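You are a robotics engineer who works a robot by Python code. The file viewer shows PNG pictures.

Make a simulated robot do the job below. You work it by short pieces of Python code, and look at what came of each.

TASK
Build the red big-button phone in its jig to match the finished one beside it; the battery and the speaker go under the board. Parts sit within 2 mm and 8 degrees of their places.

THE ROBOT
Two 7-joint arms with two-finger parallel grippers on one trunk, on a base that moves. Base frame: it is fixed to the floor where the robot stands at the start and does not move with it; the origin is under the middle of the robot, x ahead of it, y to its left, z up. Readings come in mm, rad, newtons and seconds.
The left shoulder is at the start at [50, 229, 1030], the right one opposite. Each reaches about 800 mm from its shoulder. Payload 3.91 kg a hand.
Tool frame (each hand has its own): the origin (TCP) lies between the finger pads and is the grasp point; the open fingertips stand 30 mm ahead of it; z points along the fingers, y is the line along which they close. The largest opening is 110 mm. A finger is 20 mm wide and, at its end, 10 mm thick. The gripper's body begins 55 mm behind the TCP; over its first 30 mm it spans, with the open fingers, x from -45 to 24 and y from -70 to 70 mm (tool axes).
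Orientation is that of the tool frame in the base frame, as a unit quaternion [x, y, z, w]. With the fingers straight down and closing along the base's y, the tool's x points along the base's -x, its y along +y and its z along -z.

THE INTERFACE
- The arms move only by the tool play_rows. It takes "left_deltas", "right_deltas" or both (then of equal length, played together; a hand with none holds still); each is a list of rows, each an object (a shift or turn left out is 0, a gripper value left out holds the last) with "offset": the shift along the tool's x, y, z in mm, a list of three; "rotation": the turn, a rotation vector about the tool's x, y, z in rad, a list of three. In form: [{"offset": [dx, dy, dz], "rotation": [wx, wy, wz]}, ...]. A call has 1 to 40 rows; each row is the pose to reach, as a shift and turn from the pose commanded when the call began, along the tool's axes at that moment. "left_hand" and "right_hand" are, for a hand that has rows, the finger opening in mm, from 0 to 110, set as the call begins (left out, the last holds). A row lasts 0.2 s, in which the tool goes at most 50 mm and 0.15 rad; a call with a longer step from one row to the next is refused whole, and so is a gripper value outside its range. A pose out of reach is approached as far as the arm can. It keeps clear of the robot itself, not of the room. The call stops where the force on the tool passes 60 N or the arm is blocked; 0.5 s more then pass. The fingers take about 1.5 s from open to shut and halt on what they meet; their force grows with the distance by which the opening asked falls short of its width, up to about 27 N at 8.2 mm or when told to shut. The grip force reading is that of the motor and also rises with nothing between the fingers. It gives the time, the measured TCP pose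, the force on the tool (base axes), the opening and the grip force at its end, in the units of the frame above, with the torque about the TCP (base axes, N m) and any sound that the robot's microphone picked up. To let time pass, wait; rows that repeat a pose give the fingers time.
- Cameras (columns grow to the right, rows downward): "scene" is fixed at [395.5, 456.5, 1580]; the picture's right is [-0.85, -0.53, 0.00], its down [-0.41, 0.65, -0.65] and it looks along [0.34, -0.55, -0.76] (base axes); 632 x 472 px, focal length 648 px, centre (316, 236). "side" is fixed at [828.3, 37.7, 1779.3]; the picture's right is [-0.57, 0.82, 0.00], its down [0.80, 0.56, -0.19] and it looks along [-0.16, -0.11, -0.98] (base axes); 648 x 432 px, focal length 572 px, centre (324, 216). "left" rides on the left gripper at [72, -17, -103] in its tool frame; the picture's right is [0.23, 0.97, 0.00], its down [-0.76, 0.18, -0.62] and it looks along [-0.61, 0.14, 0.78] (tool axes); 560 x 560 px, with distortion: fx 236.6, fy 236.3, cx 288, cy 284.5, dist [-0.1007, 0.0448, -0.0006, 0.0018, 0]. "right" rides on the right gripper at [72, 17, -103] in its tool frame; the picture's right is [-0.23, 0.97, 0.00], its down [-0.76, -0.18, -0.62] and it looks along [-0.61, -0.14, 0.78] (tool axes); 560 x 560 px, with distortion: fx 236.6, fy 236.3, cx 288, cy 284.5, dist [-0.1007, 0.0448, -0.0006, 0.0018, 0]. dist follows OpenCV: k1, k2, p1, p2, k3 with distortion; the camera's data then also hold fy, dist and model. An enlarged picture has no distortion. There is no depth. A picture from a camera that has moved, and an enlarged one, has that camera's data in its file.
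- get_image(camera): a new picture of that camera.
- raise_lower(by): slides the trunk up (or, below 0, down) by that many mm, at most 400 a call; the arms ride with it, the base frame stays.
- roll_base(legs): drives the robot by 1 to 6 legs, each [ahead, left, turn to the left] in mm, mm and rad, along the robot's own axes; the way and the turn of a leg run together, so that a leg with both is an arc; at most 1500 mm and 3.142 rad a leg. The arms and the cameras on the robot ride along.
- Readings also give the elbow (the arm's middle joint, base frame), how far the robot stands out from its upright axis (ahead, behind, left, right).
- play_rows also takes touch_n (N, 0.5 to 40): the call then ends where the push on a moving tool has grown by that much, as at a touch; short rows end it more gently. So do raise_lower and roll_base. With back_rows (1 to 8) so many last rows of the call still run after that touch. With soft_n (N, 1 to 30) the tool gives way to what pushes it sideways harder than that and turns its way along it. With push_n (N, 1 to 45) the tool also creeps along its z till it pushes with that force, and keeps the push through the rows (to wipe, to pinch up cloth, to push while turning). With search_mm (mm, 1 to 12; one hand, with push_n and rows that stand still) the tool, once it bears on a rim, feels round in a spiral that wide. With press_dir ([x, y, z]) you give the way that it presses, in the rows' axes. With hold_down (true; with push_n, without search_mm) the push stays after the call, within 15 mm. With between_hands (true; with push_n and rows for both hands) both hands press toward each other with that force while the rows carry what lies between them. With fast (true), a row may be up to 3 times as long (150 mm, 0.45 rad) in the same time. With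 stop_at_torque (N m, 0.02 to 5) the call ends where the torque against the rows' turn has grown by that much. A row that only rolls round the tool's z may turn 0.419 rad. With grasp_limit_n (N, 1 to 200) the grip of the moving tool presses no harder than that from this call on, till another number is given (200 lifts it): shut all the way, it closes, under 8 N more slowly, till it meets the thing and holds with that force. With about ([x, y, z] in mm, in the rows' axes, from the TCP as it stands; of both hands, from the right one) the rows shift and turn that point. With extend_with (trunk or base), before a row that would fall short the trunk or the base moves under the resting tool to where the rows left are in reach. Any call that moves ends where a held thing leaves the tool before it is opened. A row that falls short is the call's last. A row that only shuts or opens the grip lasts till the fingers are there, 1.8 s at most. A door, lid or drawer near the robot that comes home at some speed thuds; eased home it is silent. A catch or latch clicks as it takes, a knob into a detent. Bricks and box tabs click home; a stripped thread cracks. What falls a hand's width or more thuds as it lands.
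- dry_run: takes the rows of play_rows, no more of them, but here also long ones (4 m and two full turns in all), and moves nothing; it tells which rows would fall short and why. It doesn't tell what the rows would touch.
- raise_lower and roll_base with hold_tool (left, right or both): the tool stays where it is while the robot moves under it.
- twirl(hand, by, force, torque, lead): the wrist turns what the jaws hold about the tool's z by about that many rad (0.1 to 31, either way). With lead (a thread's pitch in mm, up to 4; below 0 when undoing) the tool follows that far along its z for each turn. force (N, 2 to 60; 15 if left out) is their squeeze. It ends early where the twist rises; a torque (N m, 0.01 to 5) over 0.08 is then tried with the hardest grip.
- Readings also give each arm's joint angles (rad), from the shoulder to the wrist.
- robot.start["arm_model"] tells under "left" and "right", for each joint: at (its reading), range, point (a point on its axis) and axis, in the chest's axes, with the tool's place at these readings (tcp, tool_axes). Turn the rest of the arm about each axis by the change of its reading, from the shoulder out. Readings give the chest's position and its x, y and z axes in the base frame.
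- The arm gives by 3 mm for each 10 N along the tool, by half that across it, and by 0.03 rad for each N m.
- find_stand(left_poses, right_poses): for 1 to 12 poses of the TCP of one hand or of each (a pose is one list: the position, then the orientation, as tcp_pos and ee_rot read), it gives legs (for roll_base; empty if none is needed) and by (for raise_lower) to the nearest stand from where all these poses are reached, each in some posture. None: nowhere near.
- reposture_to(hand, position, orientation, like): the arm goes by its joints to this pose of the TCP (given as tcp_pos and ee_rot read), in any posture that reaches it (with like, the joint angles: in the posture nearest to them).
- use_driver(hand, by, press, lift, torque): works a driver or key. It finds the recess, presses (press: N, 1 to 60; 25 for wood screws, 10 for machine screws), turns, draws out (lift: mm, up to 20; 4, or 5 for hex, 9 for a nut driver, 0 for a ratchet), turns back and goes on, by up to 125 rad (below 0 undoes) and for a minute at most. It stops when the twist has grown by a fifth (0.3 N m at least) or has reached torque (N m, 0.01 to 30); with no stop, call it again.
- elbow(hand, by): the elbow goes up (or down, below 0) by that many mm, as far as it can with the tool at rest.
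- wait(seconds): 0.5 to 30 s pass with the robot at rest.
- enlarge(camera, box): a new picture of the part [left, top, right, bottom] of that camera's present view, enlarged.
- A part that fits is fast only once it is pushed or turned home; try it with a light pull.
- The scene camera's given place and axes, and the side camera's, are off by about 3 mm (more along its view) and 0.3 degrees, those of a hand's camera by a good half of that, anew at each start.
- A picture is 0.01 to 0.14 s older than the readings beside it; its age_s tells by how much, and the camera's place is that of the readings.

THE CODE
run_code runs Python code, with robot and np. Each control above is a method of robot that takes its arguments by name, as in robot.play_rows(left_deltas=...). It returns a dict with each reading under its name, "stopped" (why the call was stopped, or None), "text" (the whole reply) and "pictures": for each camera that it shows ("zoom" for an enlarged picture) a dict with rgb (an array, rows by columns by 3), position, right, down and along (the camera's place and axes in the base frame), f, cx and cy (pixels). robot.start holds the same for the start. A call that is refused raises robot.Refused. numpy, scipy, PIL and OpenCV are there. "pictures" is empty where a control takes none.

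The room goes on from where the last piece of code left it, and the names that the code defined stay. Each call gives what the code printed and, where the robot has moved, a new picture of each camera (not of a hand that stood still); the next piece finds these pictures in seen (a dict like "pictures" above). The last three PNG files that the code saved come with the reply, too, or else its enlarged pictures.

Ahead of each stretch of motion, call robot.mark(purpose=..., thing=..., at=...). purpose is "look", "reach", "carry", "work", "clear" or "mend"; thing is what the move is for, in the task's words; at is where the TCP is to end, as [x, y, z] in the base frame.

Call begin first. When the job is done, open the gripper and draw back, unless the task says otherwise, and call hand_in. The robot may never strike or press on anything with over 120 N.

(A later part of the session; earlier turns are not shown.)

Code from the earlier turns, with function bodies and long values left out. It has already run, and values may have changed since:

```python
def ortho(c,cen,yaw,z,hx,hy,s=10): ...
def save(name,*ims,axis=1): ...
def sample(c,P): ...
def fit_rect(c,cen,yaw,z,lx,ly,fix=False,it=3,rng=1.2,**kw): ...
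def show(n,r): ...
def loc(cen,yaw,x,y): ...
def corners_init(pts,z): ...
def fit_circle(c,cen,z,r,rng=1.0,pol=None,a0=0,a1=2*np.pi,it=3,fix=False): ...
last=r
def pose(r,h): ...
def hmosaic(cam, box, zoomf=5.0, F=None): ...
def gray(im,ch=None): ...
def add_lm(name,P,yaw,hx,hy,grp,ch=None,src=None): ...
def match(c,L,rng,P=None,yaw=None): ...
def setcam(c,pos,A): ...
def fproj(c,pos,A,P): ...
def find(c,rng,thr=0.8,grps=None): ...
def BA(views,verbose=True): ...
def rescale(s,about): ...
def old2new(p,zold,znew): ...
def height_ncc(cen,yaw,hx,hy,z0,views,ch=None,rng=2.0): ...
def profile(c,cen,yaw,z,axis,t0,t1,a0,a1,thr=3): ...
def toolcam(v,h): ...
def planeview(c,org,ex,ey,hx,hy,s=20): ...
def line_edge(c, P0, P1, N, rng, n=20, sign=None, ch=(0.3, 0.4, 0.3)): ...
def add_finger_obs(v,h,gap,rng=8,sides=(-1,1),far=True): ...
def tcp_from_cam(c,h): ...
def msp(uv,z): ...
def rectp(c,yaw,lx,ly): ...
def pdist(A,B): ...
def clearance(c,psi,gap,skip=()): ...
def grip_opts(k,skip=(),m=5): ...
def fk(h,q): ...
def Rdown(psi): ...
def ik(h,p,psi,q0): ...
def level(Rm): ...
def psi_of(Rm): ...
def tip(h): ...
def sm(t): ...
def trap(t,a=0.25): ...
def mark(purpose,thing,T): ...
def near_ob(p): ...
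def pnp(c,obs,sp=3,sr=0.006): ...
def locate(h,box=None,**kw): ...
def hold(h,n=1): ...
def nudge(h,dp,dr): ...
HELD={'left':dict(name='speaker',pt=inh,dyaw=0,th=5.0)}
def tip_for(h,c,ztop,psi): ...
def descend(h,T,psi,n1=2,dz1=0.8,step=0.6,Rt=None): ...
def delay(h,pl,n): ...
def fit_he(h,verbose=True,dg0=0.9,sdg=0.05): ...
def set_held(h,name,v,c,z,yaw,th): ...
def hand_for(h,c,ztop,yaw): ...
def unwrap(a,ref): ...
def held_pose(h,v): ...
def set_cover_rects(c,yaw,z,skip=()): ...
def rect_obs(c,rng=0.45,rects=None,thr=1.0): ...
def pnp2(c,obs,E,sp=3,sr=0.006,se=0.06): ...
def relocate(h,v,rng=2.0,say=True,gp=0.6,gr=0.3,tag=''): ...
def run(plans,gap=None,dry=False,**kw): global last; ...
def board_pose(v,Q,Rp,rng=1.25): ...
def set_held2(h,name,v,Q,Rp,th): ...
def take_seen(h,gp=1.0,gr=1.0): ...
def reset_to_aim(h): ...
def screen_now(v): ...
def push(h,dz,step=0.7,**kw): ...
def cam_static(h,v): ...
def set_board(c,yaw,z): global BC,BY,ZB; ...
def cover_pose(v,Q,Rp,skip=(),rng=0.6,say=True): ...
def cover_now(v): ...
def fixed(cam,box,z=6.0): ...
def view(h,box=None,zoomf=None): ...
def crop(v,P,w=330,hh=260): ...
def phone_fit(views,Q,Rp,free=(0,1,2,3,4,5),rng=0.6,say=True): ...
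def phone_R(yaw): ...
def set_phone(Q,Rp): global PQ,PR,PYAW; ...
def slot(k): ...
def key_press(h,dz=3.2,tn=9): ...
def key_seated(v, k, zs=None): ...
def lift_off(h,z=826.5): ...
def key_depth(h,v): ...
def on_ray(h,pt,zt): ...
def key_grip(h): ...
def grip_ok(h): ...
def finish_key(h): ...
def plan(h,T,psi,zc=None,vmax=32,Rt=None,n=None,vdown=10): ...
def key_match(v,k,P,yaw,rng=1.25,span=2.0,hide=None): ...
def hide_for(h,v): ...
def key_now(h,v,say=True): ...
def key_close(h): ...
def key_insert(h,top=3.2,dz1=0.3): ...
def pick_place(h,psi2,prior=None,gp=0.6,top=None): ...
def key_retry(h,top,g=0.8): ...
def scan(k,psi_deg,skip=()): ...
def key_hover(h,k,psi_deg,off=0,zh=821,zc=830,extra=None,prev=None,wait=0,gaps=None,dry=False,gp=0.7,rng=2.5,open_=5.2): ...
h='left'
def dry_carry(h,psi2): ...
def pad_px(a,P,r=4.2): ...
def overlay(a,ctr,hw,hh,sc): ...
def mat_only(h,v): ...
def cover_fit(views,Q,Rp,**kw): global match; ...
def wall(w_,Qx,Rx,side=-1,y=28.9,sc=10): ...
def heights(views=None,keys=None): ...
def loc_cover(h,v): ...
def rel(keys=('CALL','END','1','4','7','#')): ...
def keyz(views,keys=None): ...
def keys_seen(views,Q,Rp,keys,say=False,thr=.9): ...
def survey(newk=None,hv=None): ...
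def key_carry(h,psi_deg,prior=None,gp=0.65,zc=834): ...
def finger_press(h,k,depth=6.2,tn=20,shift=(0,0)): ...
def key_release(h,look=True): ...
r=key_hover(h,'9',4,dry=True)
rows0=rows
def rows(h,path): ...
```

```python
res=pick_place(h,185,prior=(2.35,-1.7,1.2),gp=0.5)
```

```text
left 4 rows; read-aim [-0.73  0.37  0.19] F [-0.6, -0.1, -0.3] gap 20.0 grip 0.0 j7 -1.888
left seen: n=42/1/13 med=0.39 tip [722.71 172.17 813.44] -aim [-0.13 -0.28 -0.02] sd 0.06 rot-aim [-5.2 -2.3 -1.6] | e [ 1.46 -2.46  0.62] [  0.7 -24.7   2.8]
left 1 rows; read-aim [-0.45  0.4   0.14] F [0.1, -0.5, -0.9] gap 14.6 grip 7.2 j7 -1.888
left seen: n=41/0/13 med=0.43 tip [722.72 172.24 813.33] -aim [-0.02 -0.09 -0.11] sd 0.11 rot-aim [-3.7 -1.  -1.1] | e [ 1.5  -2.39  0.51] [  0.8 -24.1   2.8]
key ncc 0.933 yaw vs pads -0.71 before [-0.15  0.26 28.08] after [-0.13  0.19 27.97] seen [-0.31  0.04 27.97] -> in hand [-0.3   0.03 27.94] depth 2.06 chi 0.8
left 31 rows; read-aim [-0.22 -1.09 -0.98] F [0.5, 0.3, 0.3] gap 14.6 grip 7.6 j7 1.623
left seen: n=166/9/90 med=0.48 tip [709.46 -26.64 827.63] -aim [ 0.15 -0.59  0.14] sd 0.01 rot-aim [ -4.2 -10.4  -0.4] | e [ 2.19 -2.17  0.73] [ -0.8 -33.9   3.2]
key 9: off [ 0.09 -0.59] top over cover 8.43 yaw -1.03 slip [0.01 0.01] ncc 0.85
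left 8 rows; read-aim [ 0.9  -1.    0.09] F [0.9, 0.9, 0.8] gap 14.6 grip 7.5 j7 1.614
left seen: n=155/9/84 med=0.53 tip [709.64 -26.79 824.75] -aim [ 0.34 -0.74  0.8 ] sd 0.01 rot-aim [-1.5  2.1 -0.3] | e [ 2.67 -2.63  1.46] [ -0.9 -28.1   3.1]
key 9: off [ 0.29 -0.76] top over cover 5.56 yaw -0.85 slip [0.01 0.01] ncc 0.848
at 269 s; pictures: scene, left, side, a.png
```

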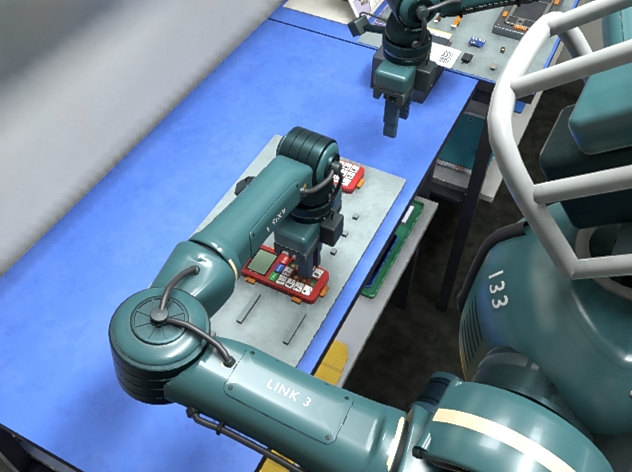

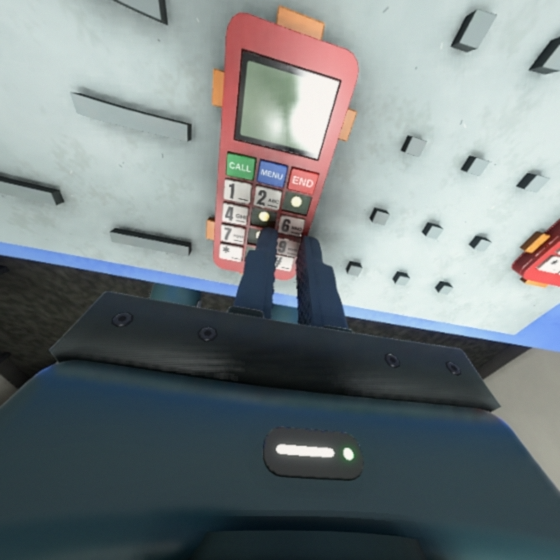

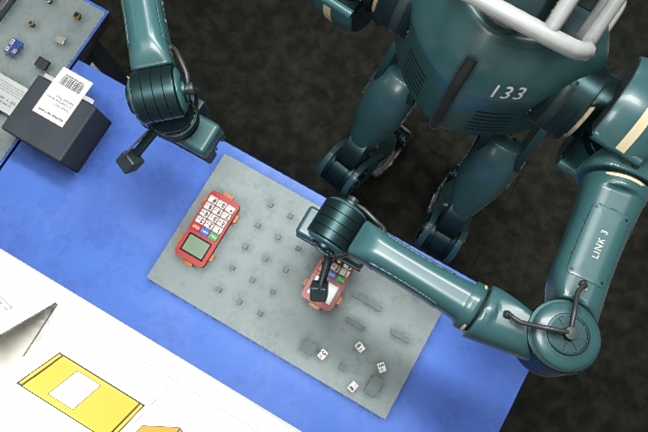

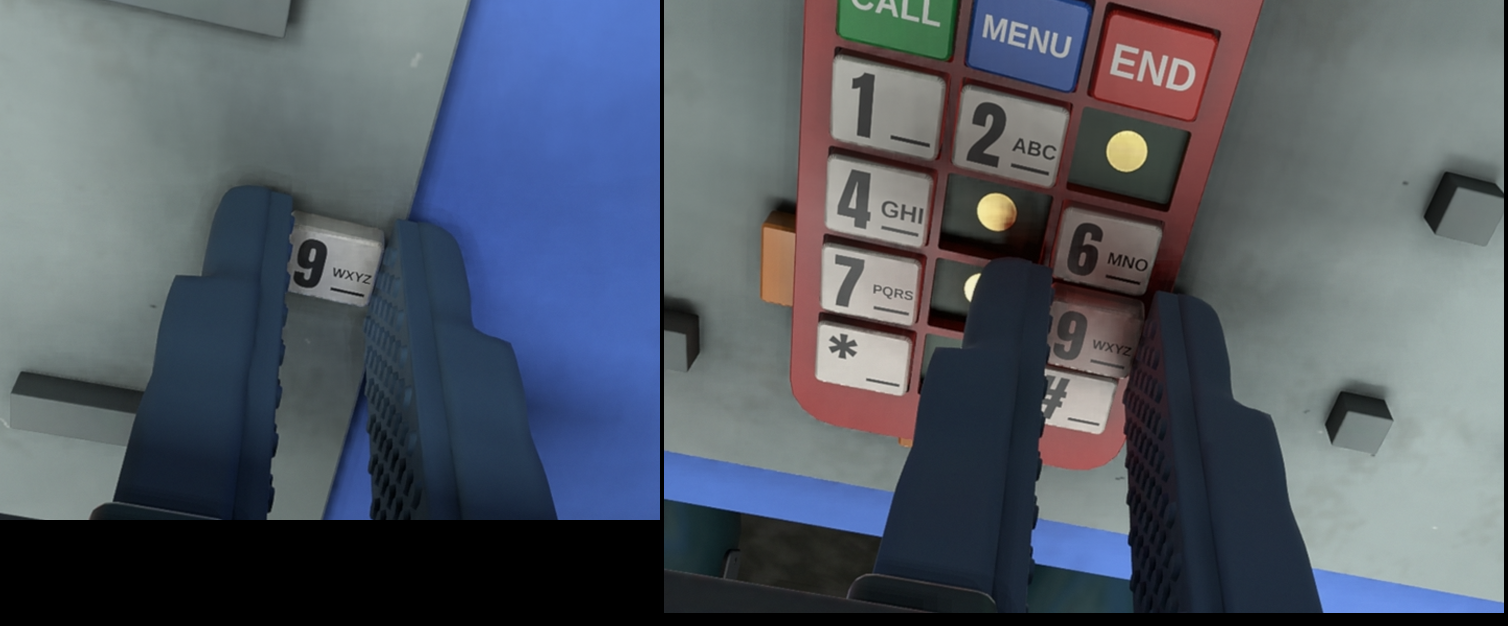

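```python
res=key_retry(h,4.6,g=0.75)
```

```text
left 4 rows; read-aim [-0.05  0.69  2.07] F [0.1, -0.4, 0.2] gap 14.6 grip 8.0 j7 1.616
left seen: n=156/9/83 med=0.46 tip [709.08 -25.95 824.76] -aim [-0.22  0.1   0.97] sd 0.01 rot-aim [-1.9  1.6 -0.5] | e [ 2.4  -2.29  1.94] [ -2.1 -27.5   2.7]
key 9: off [-0.19  0.13] top over cover 5.57 yaw -0.94 slip [0.01 0.01] ncc 0.847
at 270 s; pictures: scene, side, a.png
```

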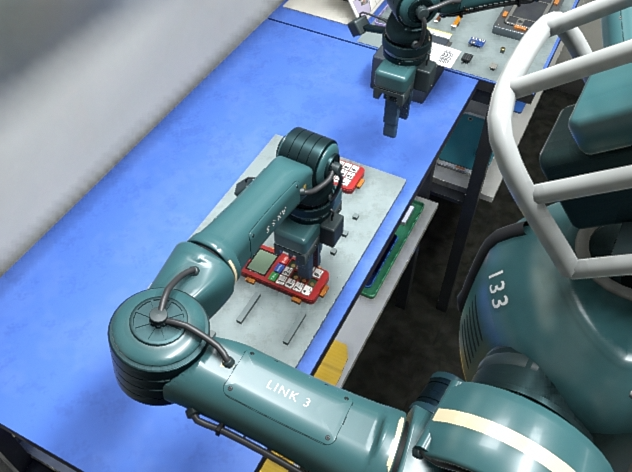

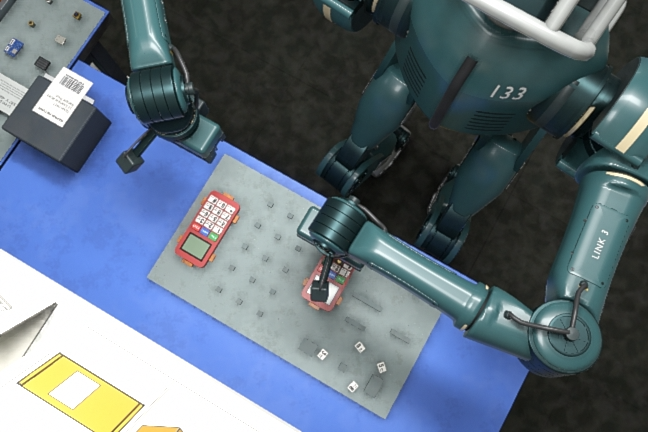

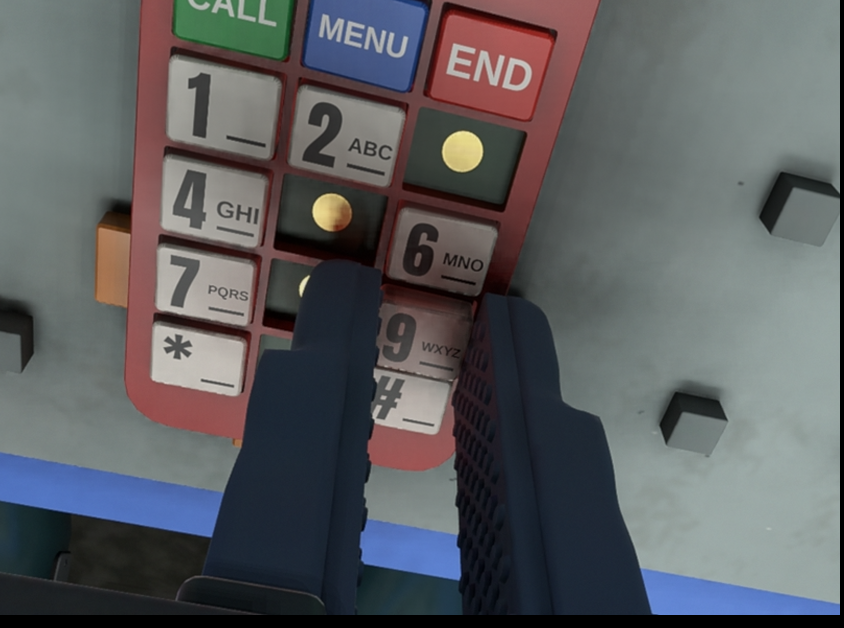

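```python
def finish_key(h,depth=6.2,lift=True):
    k=HELD[h]['name']; v,ok=key_release(h); a1=crop(v,tip(h),420,330); save('a.png',a1)
    if not ok: print('not pressed: look'); return False
    if not finger_press(h,k,depth=depth): print('no snap'); return False
    if 'pop' in last['text']: print('POP'); return False
    if lift: lift_off(h)
    return True
take_seen(h,0.5,0)
print(finish_key(h,depth=5.7))
```

```text
left 2 rows; read-aim [-0.8   0.05 -0.52] F [0.3, 0.7, 0.2] gap 19.8 grip 0.0 j7 1.616
left seen: n=161/9/90 med=0.54 tip [709.11 -26.01 826.82] -aim [-0.1  -0.02 -0.43] sd 0.01 rot-aim [-1.9  0.7 -0.5] | e [ 2.41 -2.34  1.03] [ -2.4 -28.1   2.6]
  9 if home: off [-0.89 -0.13] ncc 0.966
  height if centred 4.16 sideways 0.07
  !! far from aim
left 8 rows; read-aim [-0.68  1.19  5.3 ] F [-0.3, 3.1, 13.4] gap 3.2 grip 0.1 j7 1.618
  >>  ['heard: snap']
left 2 rows; read-aim [-0.28 -1.01 -1.25] F [-0.5, 0.4, -0.6] gap 3.1 grip 0.0 j7 1.621
True
at 275 s; pictures: scene, left, side, a.png
```

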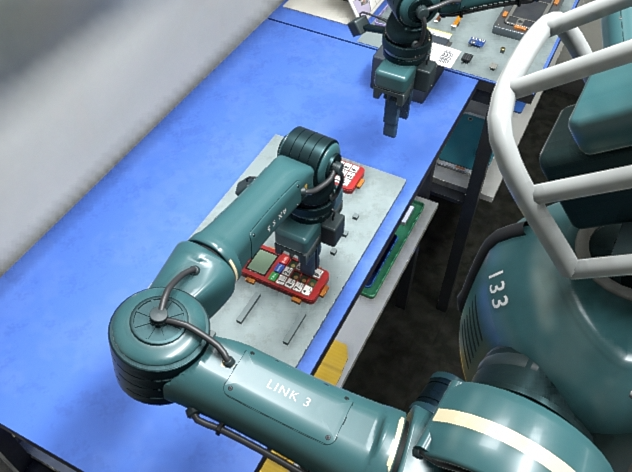

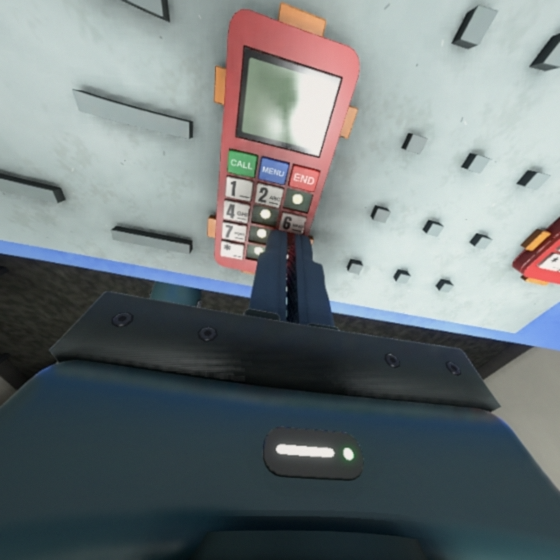

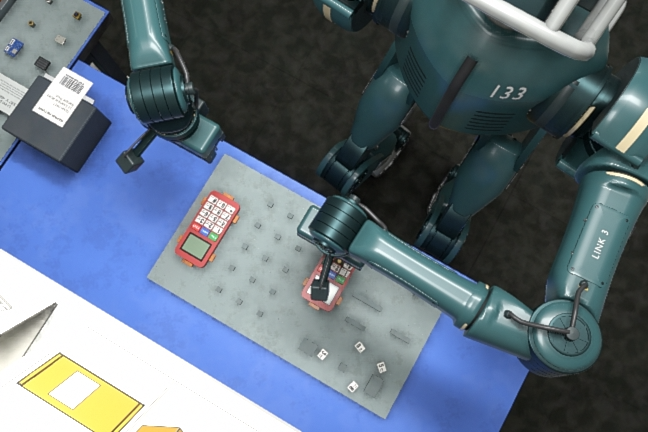

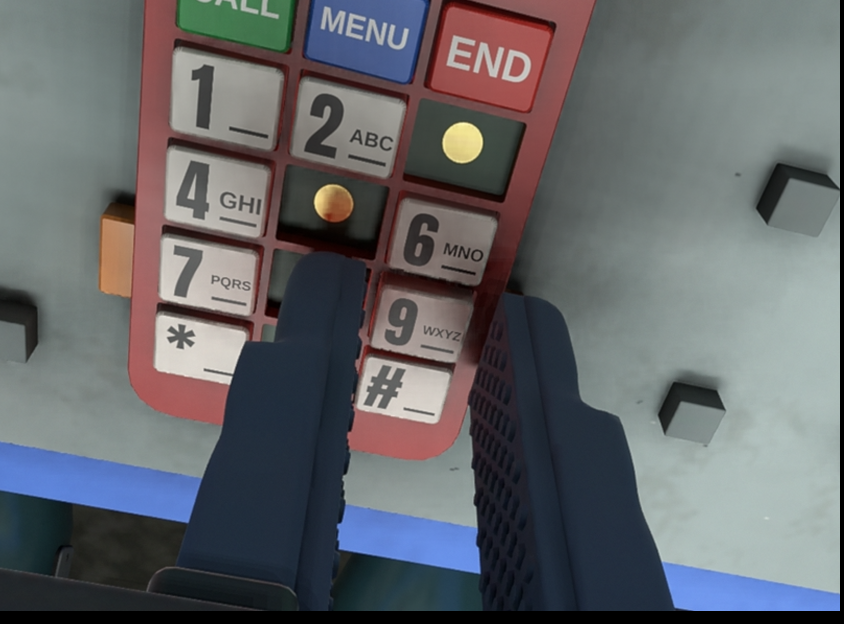

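```python
r=key_hover(h,'0',165,dry=True)
if 'every row is in reach' in r['text']: v=key_hover(h,'0',165,prev='9')
```

```text
0 psi 164.4 clear (8.5, 'bar1')
every row is in reach
0 psi 164.4 clear (8.5, 'bar1')
left 11 rows; read-aim [-1.02  1.69  1.85] F [0.6, -0.9, 0.7] gap 20.1 grip 0.2 j7 0.791
phone n 208 0 med 0.07 c [740.78  -6.08 821.15] yaw 5.342 slope [-3.  0.]
board in cover [-0.08 -0.03] yaw 0.03 key tops 823.73 n 10 11
placed 9: off from board place [ 0.01 -0.01] top z 823.72 views 2
left seen: n=39/4/40 med=0.80 tip [817.77 101.39 821.51] -aim [0.12 1.01 0.51] sd 0.03 rot-aim [-0.7 -9.   3.5] | e [ 2.29 -1.33  1.76] [ -1.8 -37.6   6.4]
at 278 s; pictures: scene, left, side, a.png
```

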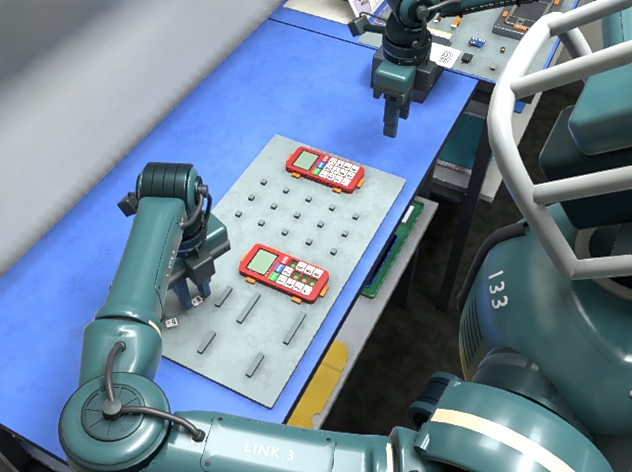

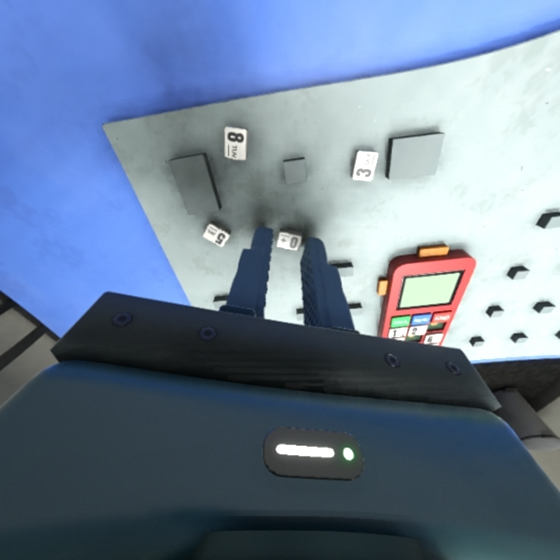

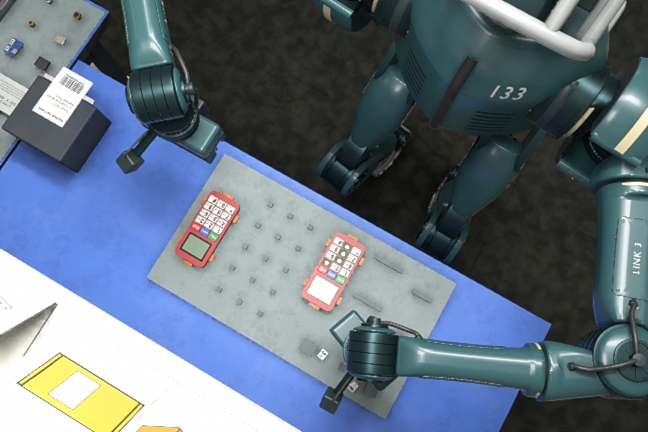

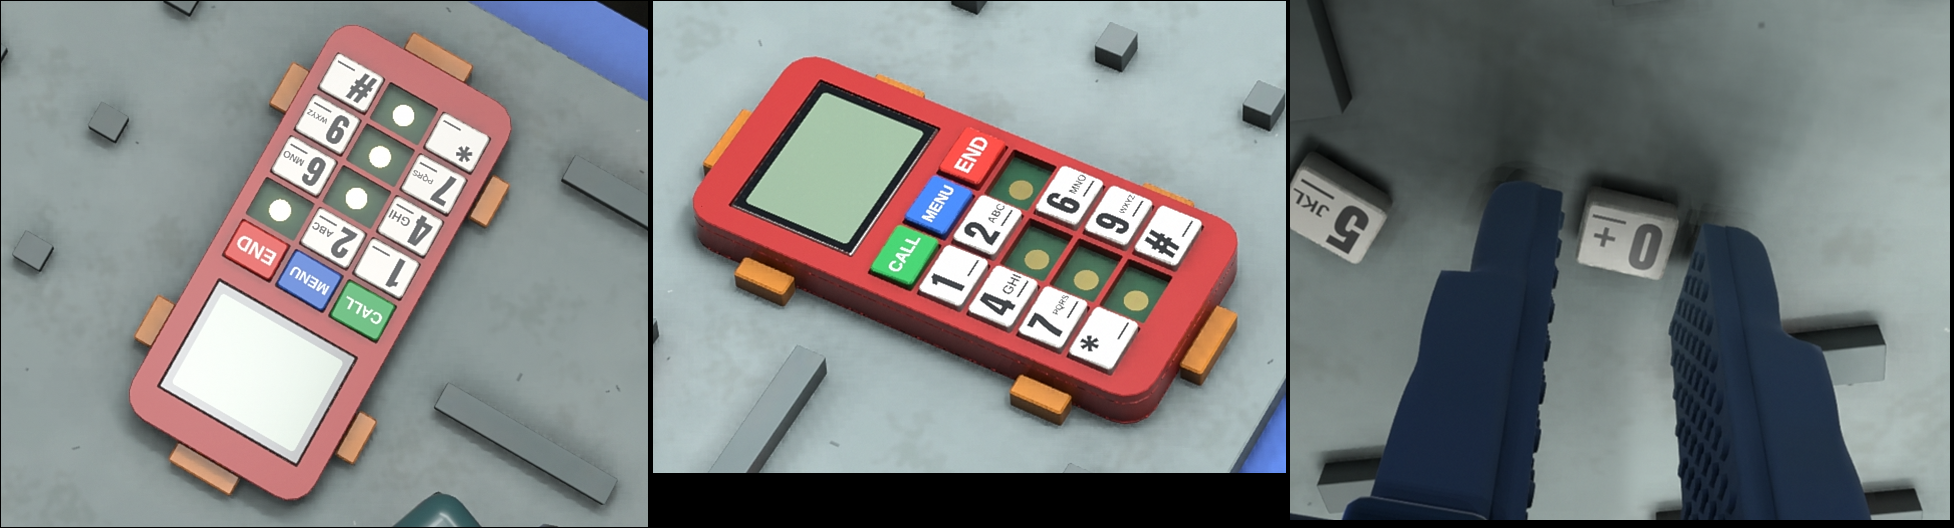

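```python
if dry_carry(h,5.3): res=pick_place(h,5,prior=(2.45,-1.95,1.0),gp=0.55)
```

```text
every row is in reach
left 4 rows; read-aim [-0.76  0.89 -1.01] F [0.3, 0.0, 0.3] gap 20.1 grip 0.1 j7 0.789
left seen: n=30/4/33 med=0.77 tip [817.58 100.01 812.47] -aim [-0.07 -0.37 -0.99] sd 0.03 rot-aim [-4.9 -1.3  4. ] | e [ 2.23 -1.87  0.61] [ -6.3 -33.5   8.3]
left 1 rows; read-aim [-0.56  0.46 -0.9 ] F [-0.2, -0.3, 0.3] gap 20.1 grip 0.1 j7 0.789
left seen: n=30/4/34 med=0.63 tip [817.48  99.86 812.63] -aim [-0.17 -0.52 -0.83] sd 0.03 rot-aim [-5.2 -0.8  3.9] | e [ 2.08 -2.15  0.17] [ -8.  -33.4   9.4]
left 1 rows; read-aim [-0.56 -0.11  0.13] F [-1.1, -0.6, 0.3] gap 14.5 grip 7.3 j7 0.782
left seen: n=27/3/38 med=0.70 tip [817.   100.59 813.58] -aim [-0.56  0.44  0.54] sd 0.03 rot-aim [ 1.9  2.5 -3.1] | e [ 1.69 -1.58  1.13] [ -2.5 -30.4   3.6]
key ncc 0.928 yaw vs pads 0.38 before [ 0.03 -0.54 27.26] after [ 0.68  0.02 28.22] seen [ 0.08 -0.07 28.22] -> in hand [ 0.39 -0.14 27.66] depth 2.34 chi 0.3
left 28 rows; read-aim [ 1.16 -0.28 -0.75] F [0.2, -0.1, -0.4] gap 14.5 grip 7.2 j7 -1.473
left seen: n=102/0/27 med=0.52 tip [694.14 -10.59 827.13] -aim [-0.22 -0.31 -0.13] sd 0.02 rot-aim [-1.6 -9.2 -1.9] | e [ 1.95 -2.21  0.62] [ -5.5 -41.4   3.9]
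key 0: off [-0.25 -0.29] top over cover 8.17 yaw -0.08 slip [ 0.02 -0.01] ncc 0.978
left 7 rows; read-aim [-0.54 -0.68  0.39] F [-1.0, -0.2, 1.4] gap 14.5 grip 7.7 j7 -1.475
left seen: n=103/0/23 med=0.52 tip [694.4  -10.37 824.78] -aim [ 0.04 -0.09  0.79] sd 0.02 rot-aim [-2.4 -9.1 -0.6] | e [ 1.94 -2.11  1.47] [ -7.3 -47.2   4. ]
key 0: off [-0.02 -0.08] top over cover 5.83 yaw -0.12 slip [-0.03 -0.  ] ncc 0.979
at 287 s; pictures: scene, left, side, a.png
```

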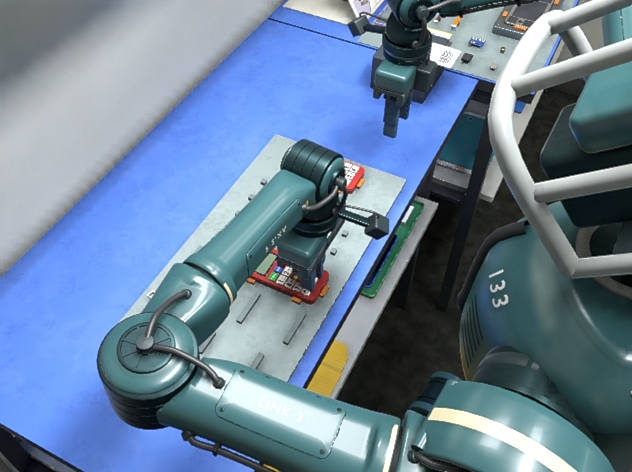

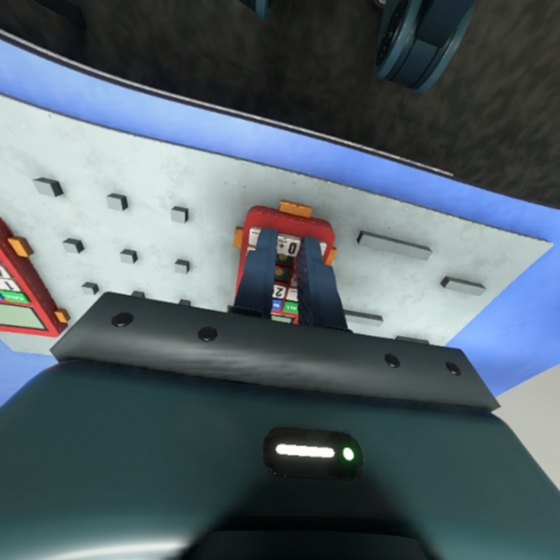

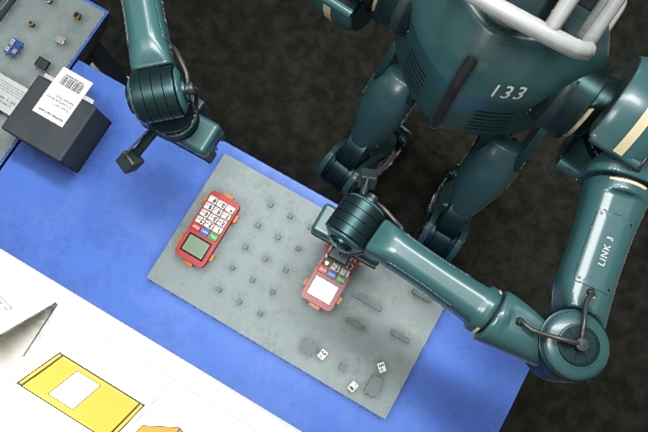

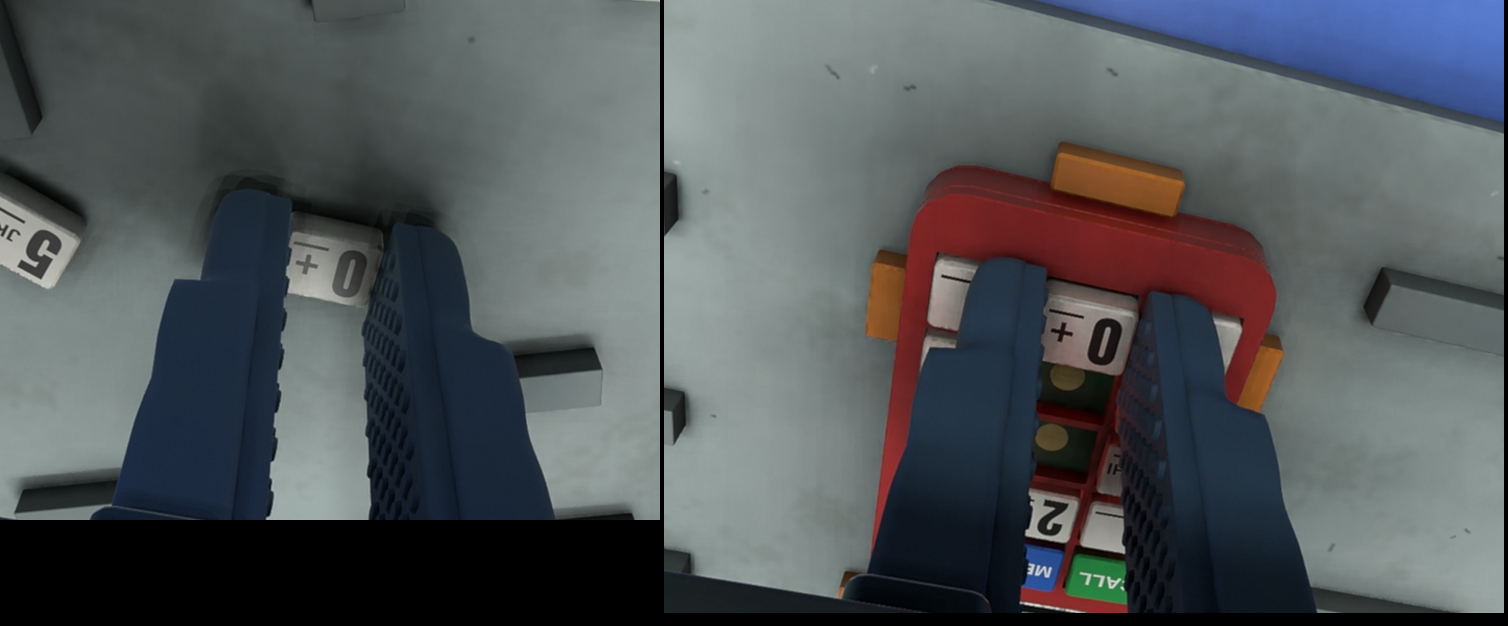

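```python
res=key_retry(h,4.8,g=0.6)
```

```text
left 4 rows; read-aim [ 1.45 -0.78  0.15] F [-0.1, -0.7, 0.3] gap 14.5 grip 7.6 j7 -1.484
left seen: n=104/0/21 med=0.52 tip [694.45 -10.23 824.14] -aim [0.09 0.05 0.39] sd 0.02 rot-aim [ 1.2  3.5 -1.1] | e [ 2.23 -2.08  1.38] [ -4.9 -39.2   3.2]
key 0: off [0.08 0.04] top over cover 5.19 yaw -0.19 slip [-0.02 -0.  ] ncc 0.978
at 288 s; pictures: scene, side, a.png
```

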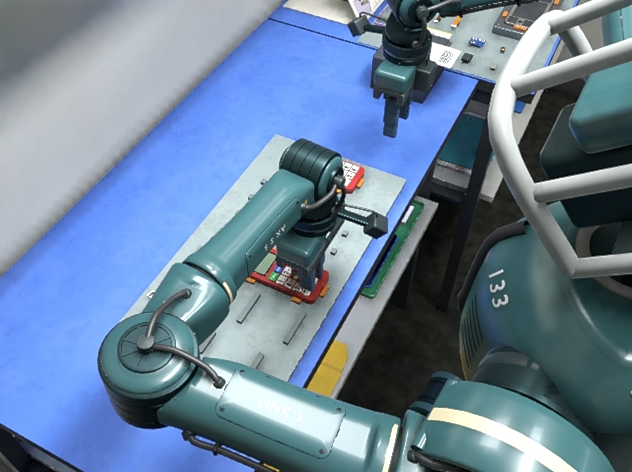

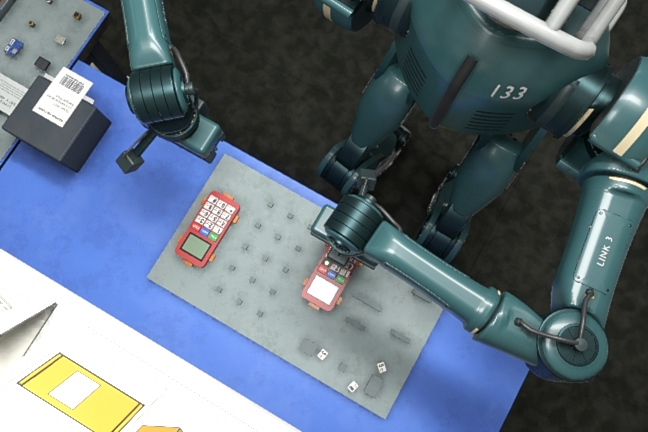

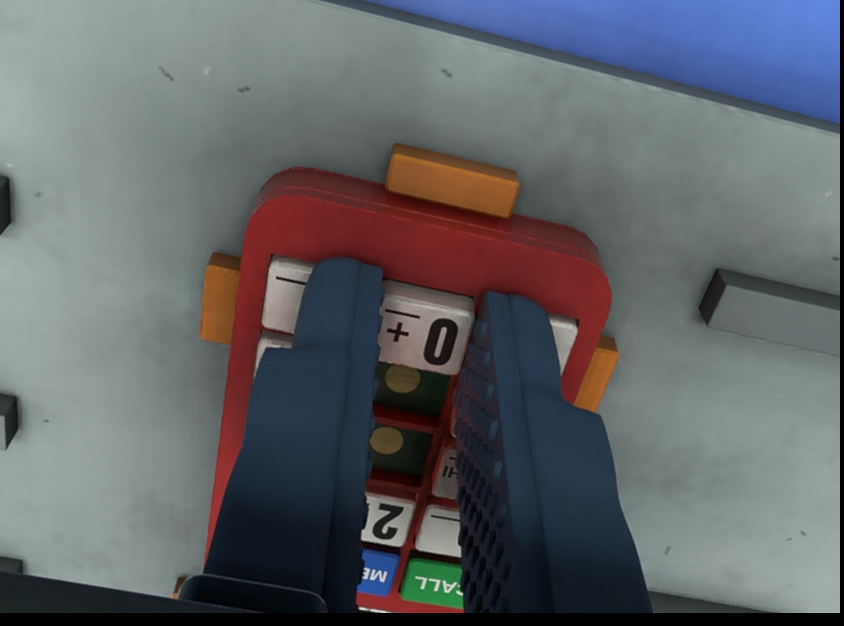

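```python
take_seen(h,0.4,0)
print(finish_key(h,depth=5.4))
```

```text
left 2 rows; read-aim [ 0.4   0.05 -0.52] F [-0.9, 0.8, 0.6] gap 19.6 grip 0.0 j7 -1.482
left seen: n=101/2/37 med=0.61 tip [694.03 -10.51 827.19] -aim [-0.38 -0.24 -0.1 ] sd 0.02 rot-aim [ 0.9  2.7 -1.3] | e [ 1.81 -2.36  1.05] [ -5.  -39.3   2.7]
  0 if home: off [0.7 0.2] ncc 0.978
  height if centred 3.87 sideways -0.04
  !! far from aim
left 8 rows; read-aim [ 0.04 -0.56  5.01] F [-1.4, 1.7, 12.3] gap 3.5 grip 0.1 j7 -1.48
  >>  ['heard: snap']
left 2 rows; read-aim [ 1.24 -0.66  1.3 ] F [0.5, -0.3, -1.1] gap 3.6 grip 0.2 j7 -1.485
True
at 293 s; pictures: scene, left, side, a.png
```

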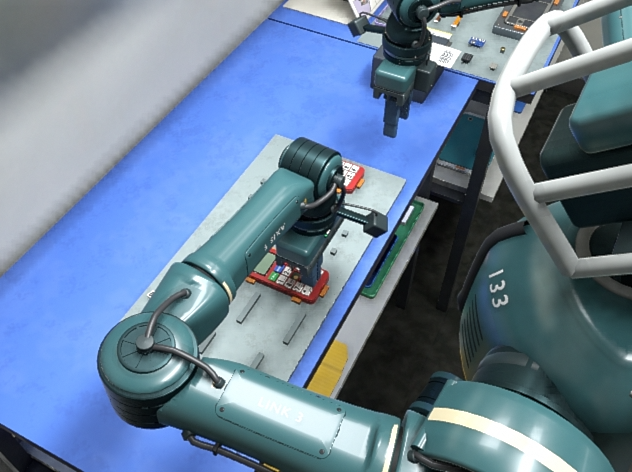

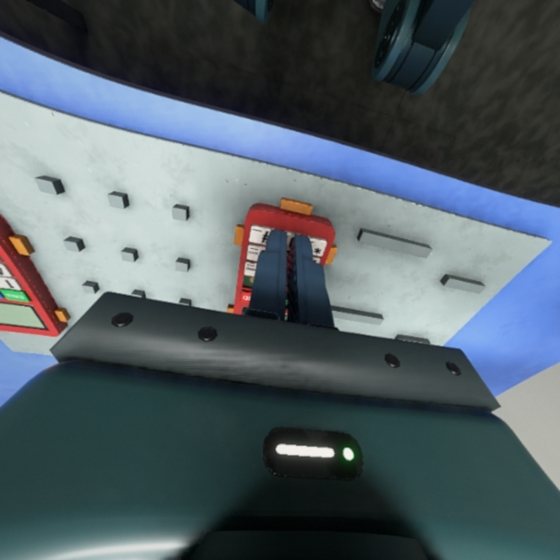

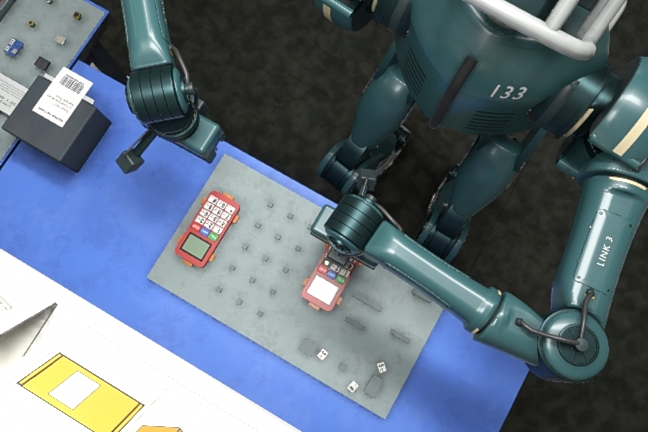

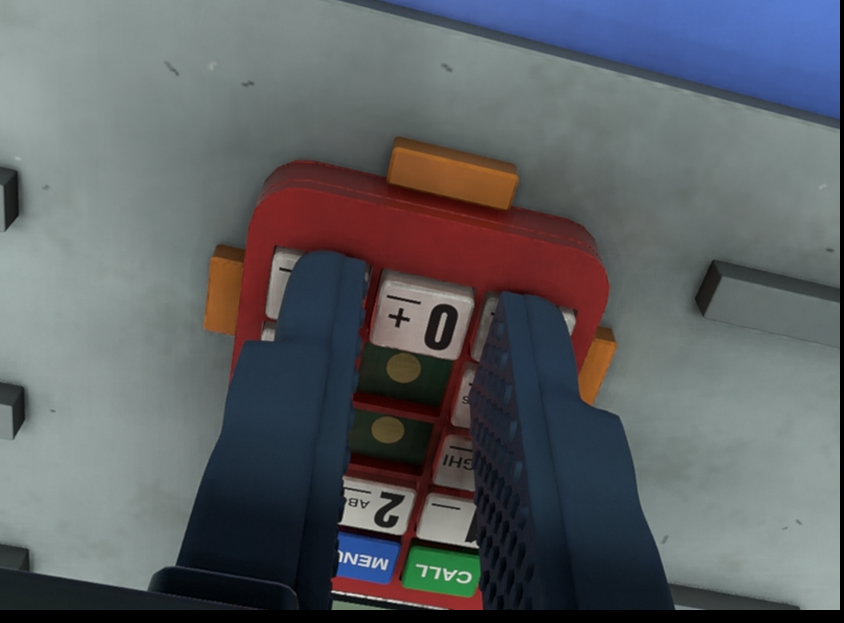

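```python
r=key_hover(h,'8',79,off=-2,dry=True)
if 'every row is in reach' in r['text']: v=key_hover(h,'8',79,off=-2,prev='0')
```

```text
8 psi 79.1 clear (5.0, 'blkC')
every row is in reach
8 psi 79.1 clear (5.0, 'blkC')
left 15 rows; read-aim [-0.58  1.08  0.4 ] F [0.1, 0.9, 0.5] gap 20.5 grip 0.1 j7 -0.918
phone n 176 0 med 0.075 c [740.8   -6.1  821.15] yaw 5.33 slope [-3.  0.]
board in cover [-0.08 -0.03] yaw 0.04 key tops 823.73 n 11 12
placed 0: off from board place [0.   0.01] top z 823.73 views 2
left seen: n=56/3/2 med=0.34 tip [875.58 125.32 820.52] -aim [ 0.18  0.91 -0.48] sd 0.04 rot-aim [ 0.3 -4.1 -1. ] | e [ 2.01 -1.33  0.62] [ -5.3 -45.3   2.7]
at 297 s; pictures: scene, left, side, a.png
```

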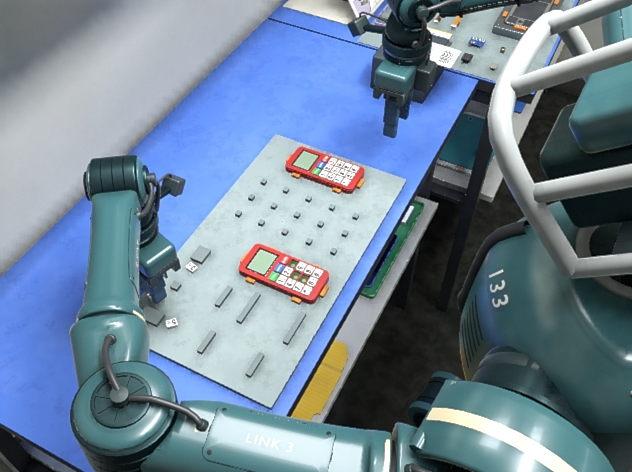

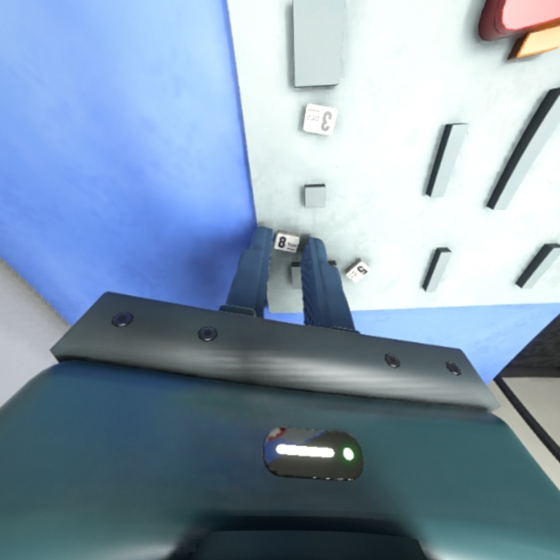

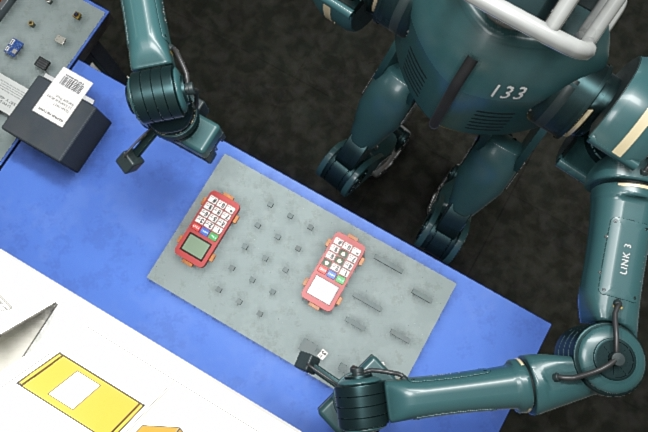

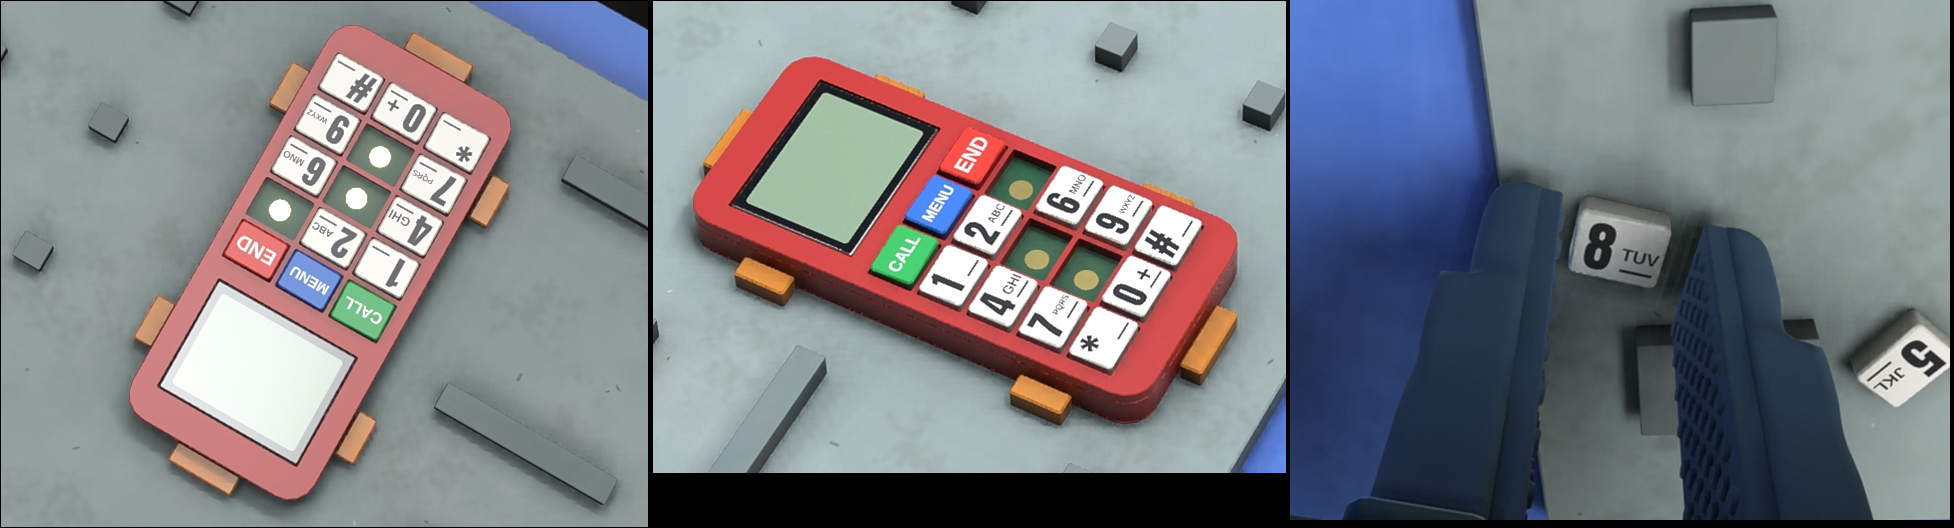

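```python
if dry_carry(h,185.3): res=pick_place(h,185,prior=(2.3,-2.1,1.2),gp=0.55)
```

```text
every row is in reach
left 4 rows; read-aim [ 0.01 -0.18  0.58] F [-0.2, -0.6, 0.0] gap 20.5 grip 0.1 j7 -0.915
left seen: n=51/3/0 med=0.37 tip [875.02 125.07 813.41] -aim [-0.38  0.67 -0.05] sd 0.04 rot-aim [-0.3 -4.6 -1.1] | e [ 1.48 -0.92  0.72] [ -5.8 -47.5   2.1]
left 1 rows; read-aim [ 0.47 -0.63  0.62] F [-0.3, 0.9, -0.5] gap 14.5 grip 7.5 j7 -0.92
left seen: n=53/2/0 med=0.42 tip [875.06 124.76 813.66] -aim [-0.07 -0.05  0.23] sd 0.06 rot-aim [-2.8  2.2  0.3] | e [ 1.68 -1.16  0.97] [ -8.4 -42.    3.2]
key ncc 0.957 yaw vs pads -0.13 before [-1.42 -0.51 28.05] after [-1.72 -0.4  28.3 ] seen [-2.36  0.06 28.3 ] -> in hand [-2.32  0.05 28.22] depth 1.78 chi 9.7
left 20 rows; read-aim [-0.73 -0.87 -0.24] F [0.1, -0.2, 0.4] gap 14.5 grip 7.5 j7 1.607
left seen: n=157/5/74 med=0.52 tip [709.7   -9.27 827.86] -aim [-0.04 -0.33  0.09] sd 0.01 rot-aim [-1.8 -2.6 -0. ] | e [ 2.18 -2.37  0.9 ] [ -8.2 -46.2   3. ]
key 8: off [-0.04 -0.31] top over cover 8.39 yaw -0.03 slip [0.03 0.01] ncc 0.873
left 8 rows; read-aim [-1.55  0.51 -0.32] F [0.9, 0.4, 1.1] gap 14.5 grip 7.2 j7 1.607
left seen: n=152/5/73 med=0.55 tip [709.98  -9.11 823.73] -aim [ 0.23 -0.17 -0.22] sd 0.01 rot-aim [-2.4 -2.8 -0.7] | e [ 2.38 -2.35  0.63] [-10.  -48.1   2.3]
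key 8: off [ 0.25 -0.18] top over cover 4.25 yaw -0.01 slip [0.04 0.01] ncc 0.868
at 305 s; pictures: scene, left, side, a.png
```

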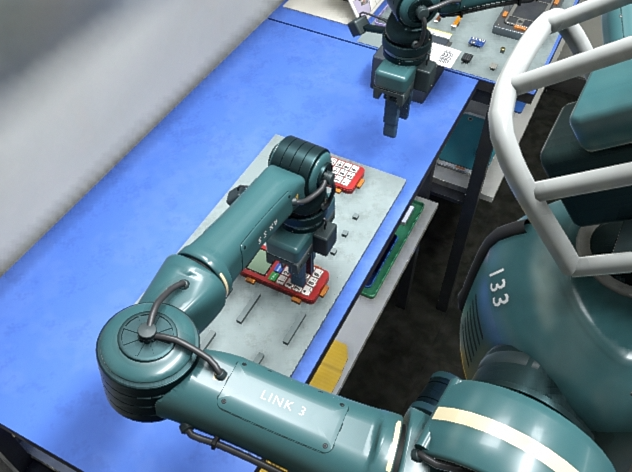

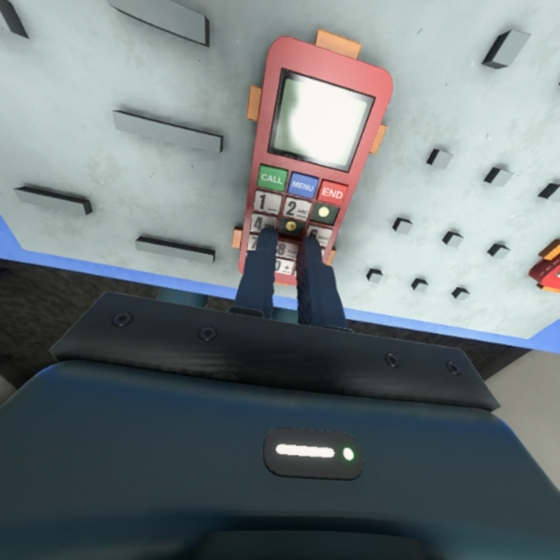

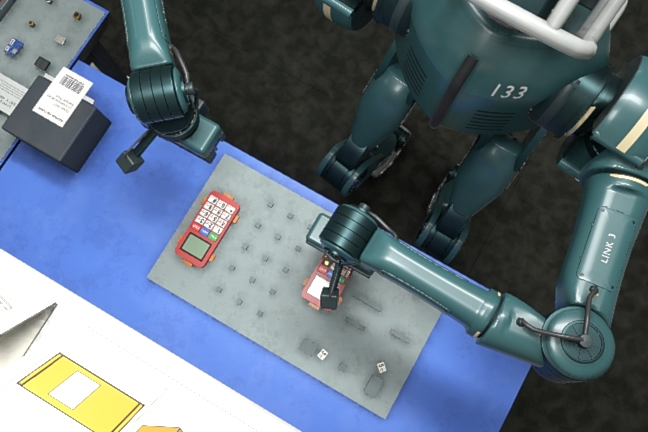

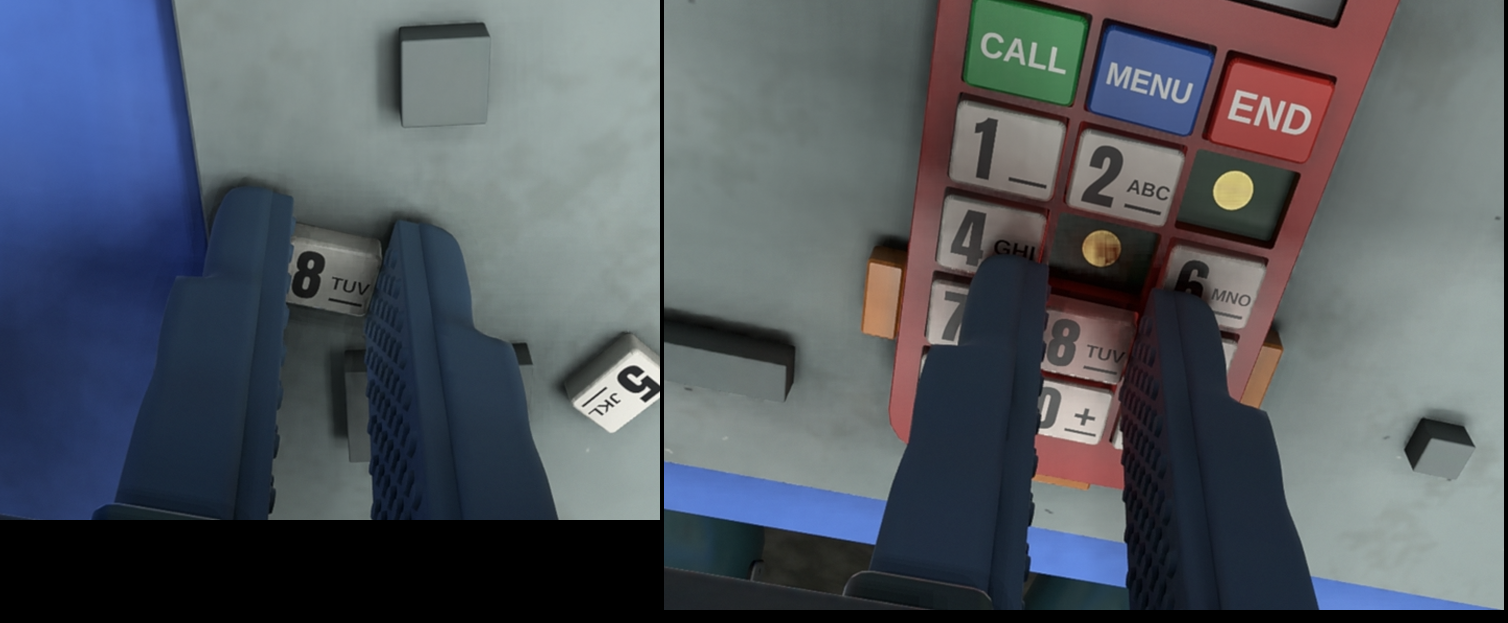

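```python
print(finish_key(h,depth=5.6))
```

```text
left 2 rows; read-aim [-0.34  0.33  0.11] F [-0.3, -0.7, -0.2] gap 19.5 grip 0.0 j7 1.609
left seen: n=158/6/77 med=0.50 tip [709.48  -8.27 827.16] -aim [-0.3   0.69 -0.09] sd 0.01 rot-aim [-1.7 -2.1 -0.3] | e [ 1.87 -1.5   0.77] [-10.  -48.2   2.5]
  8 if home: off [-0.44 -0.34] ncc 0.957
  height if centred 3.42 sideways -0.23
  !! far from aim
left 8 rows; read-aim [ 0.26 -0.09  4.85] F [-1.3, 1.6, 14.4] gap 1.5 grip 0.1 j7 1.613
  >>  ['heard: snap']
left 2 rows; read-aim [0.76 0.41 0.9 ] F [-0.6, -0.2, -0.1] gap 2.0 grip 0.0 j7 1.614
True
at 309 s; pictures: scene, left, side, a.png
```

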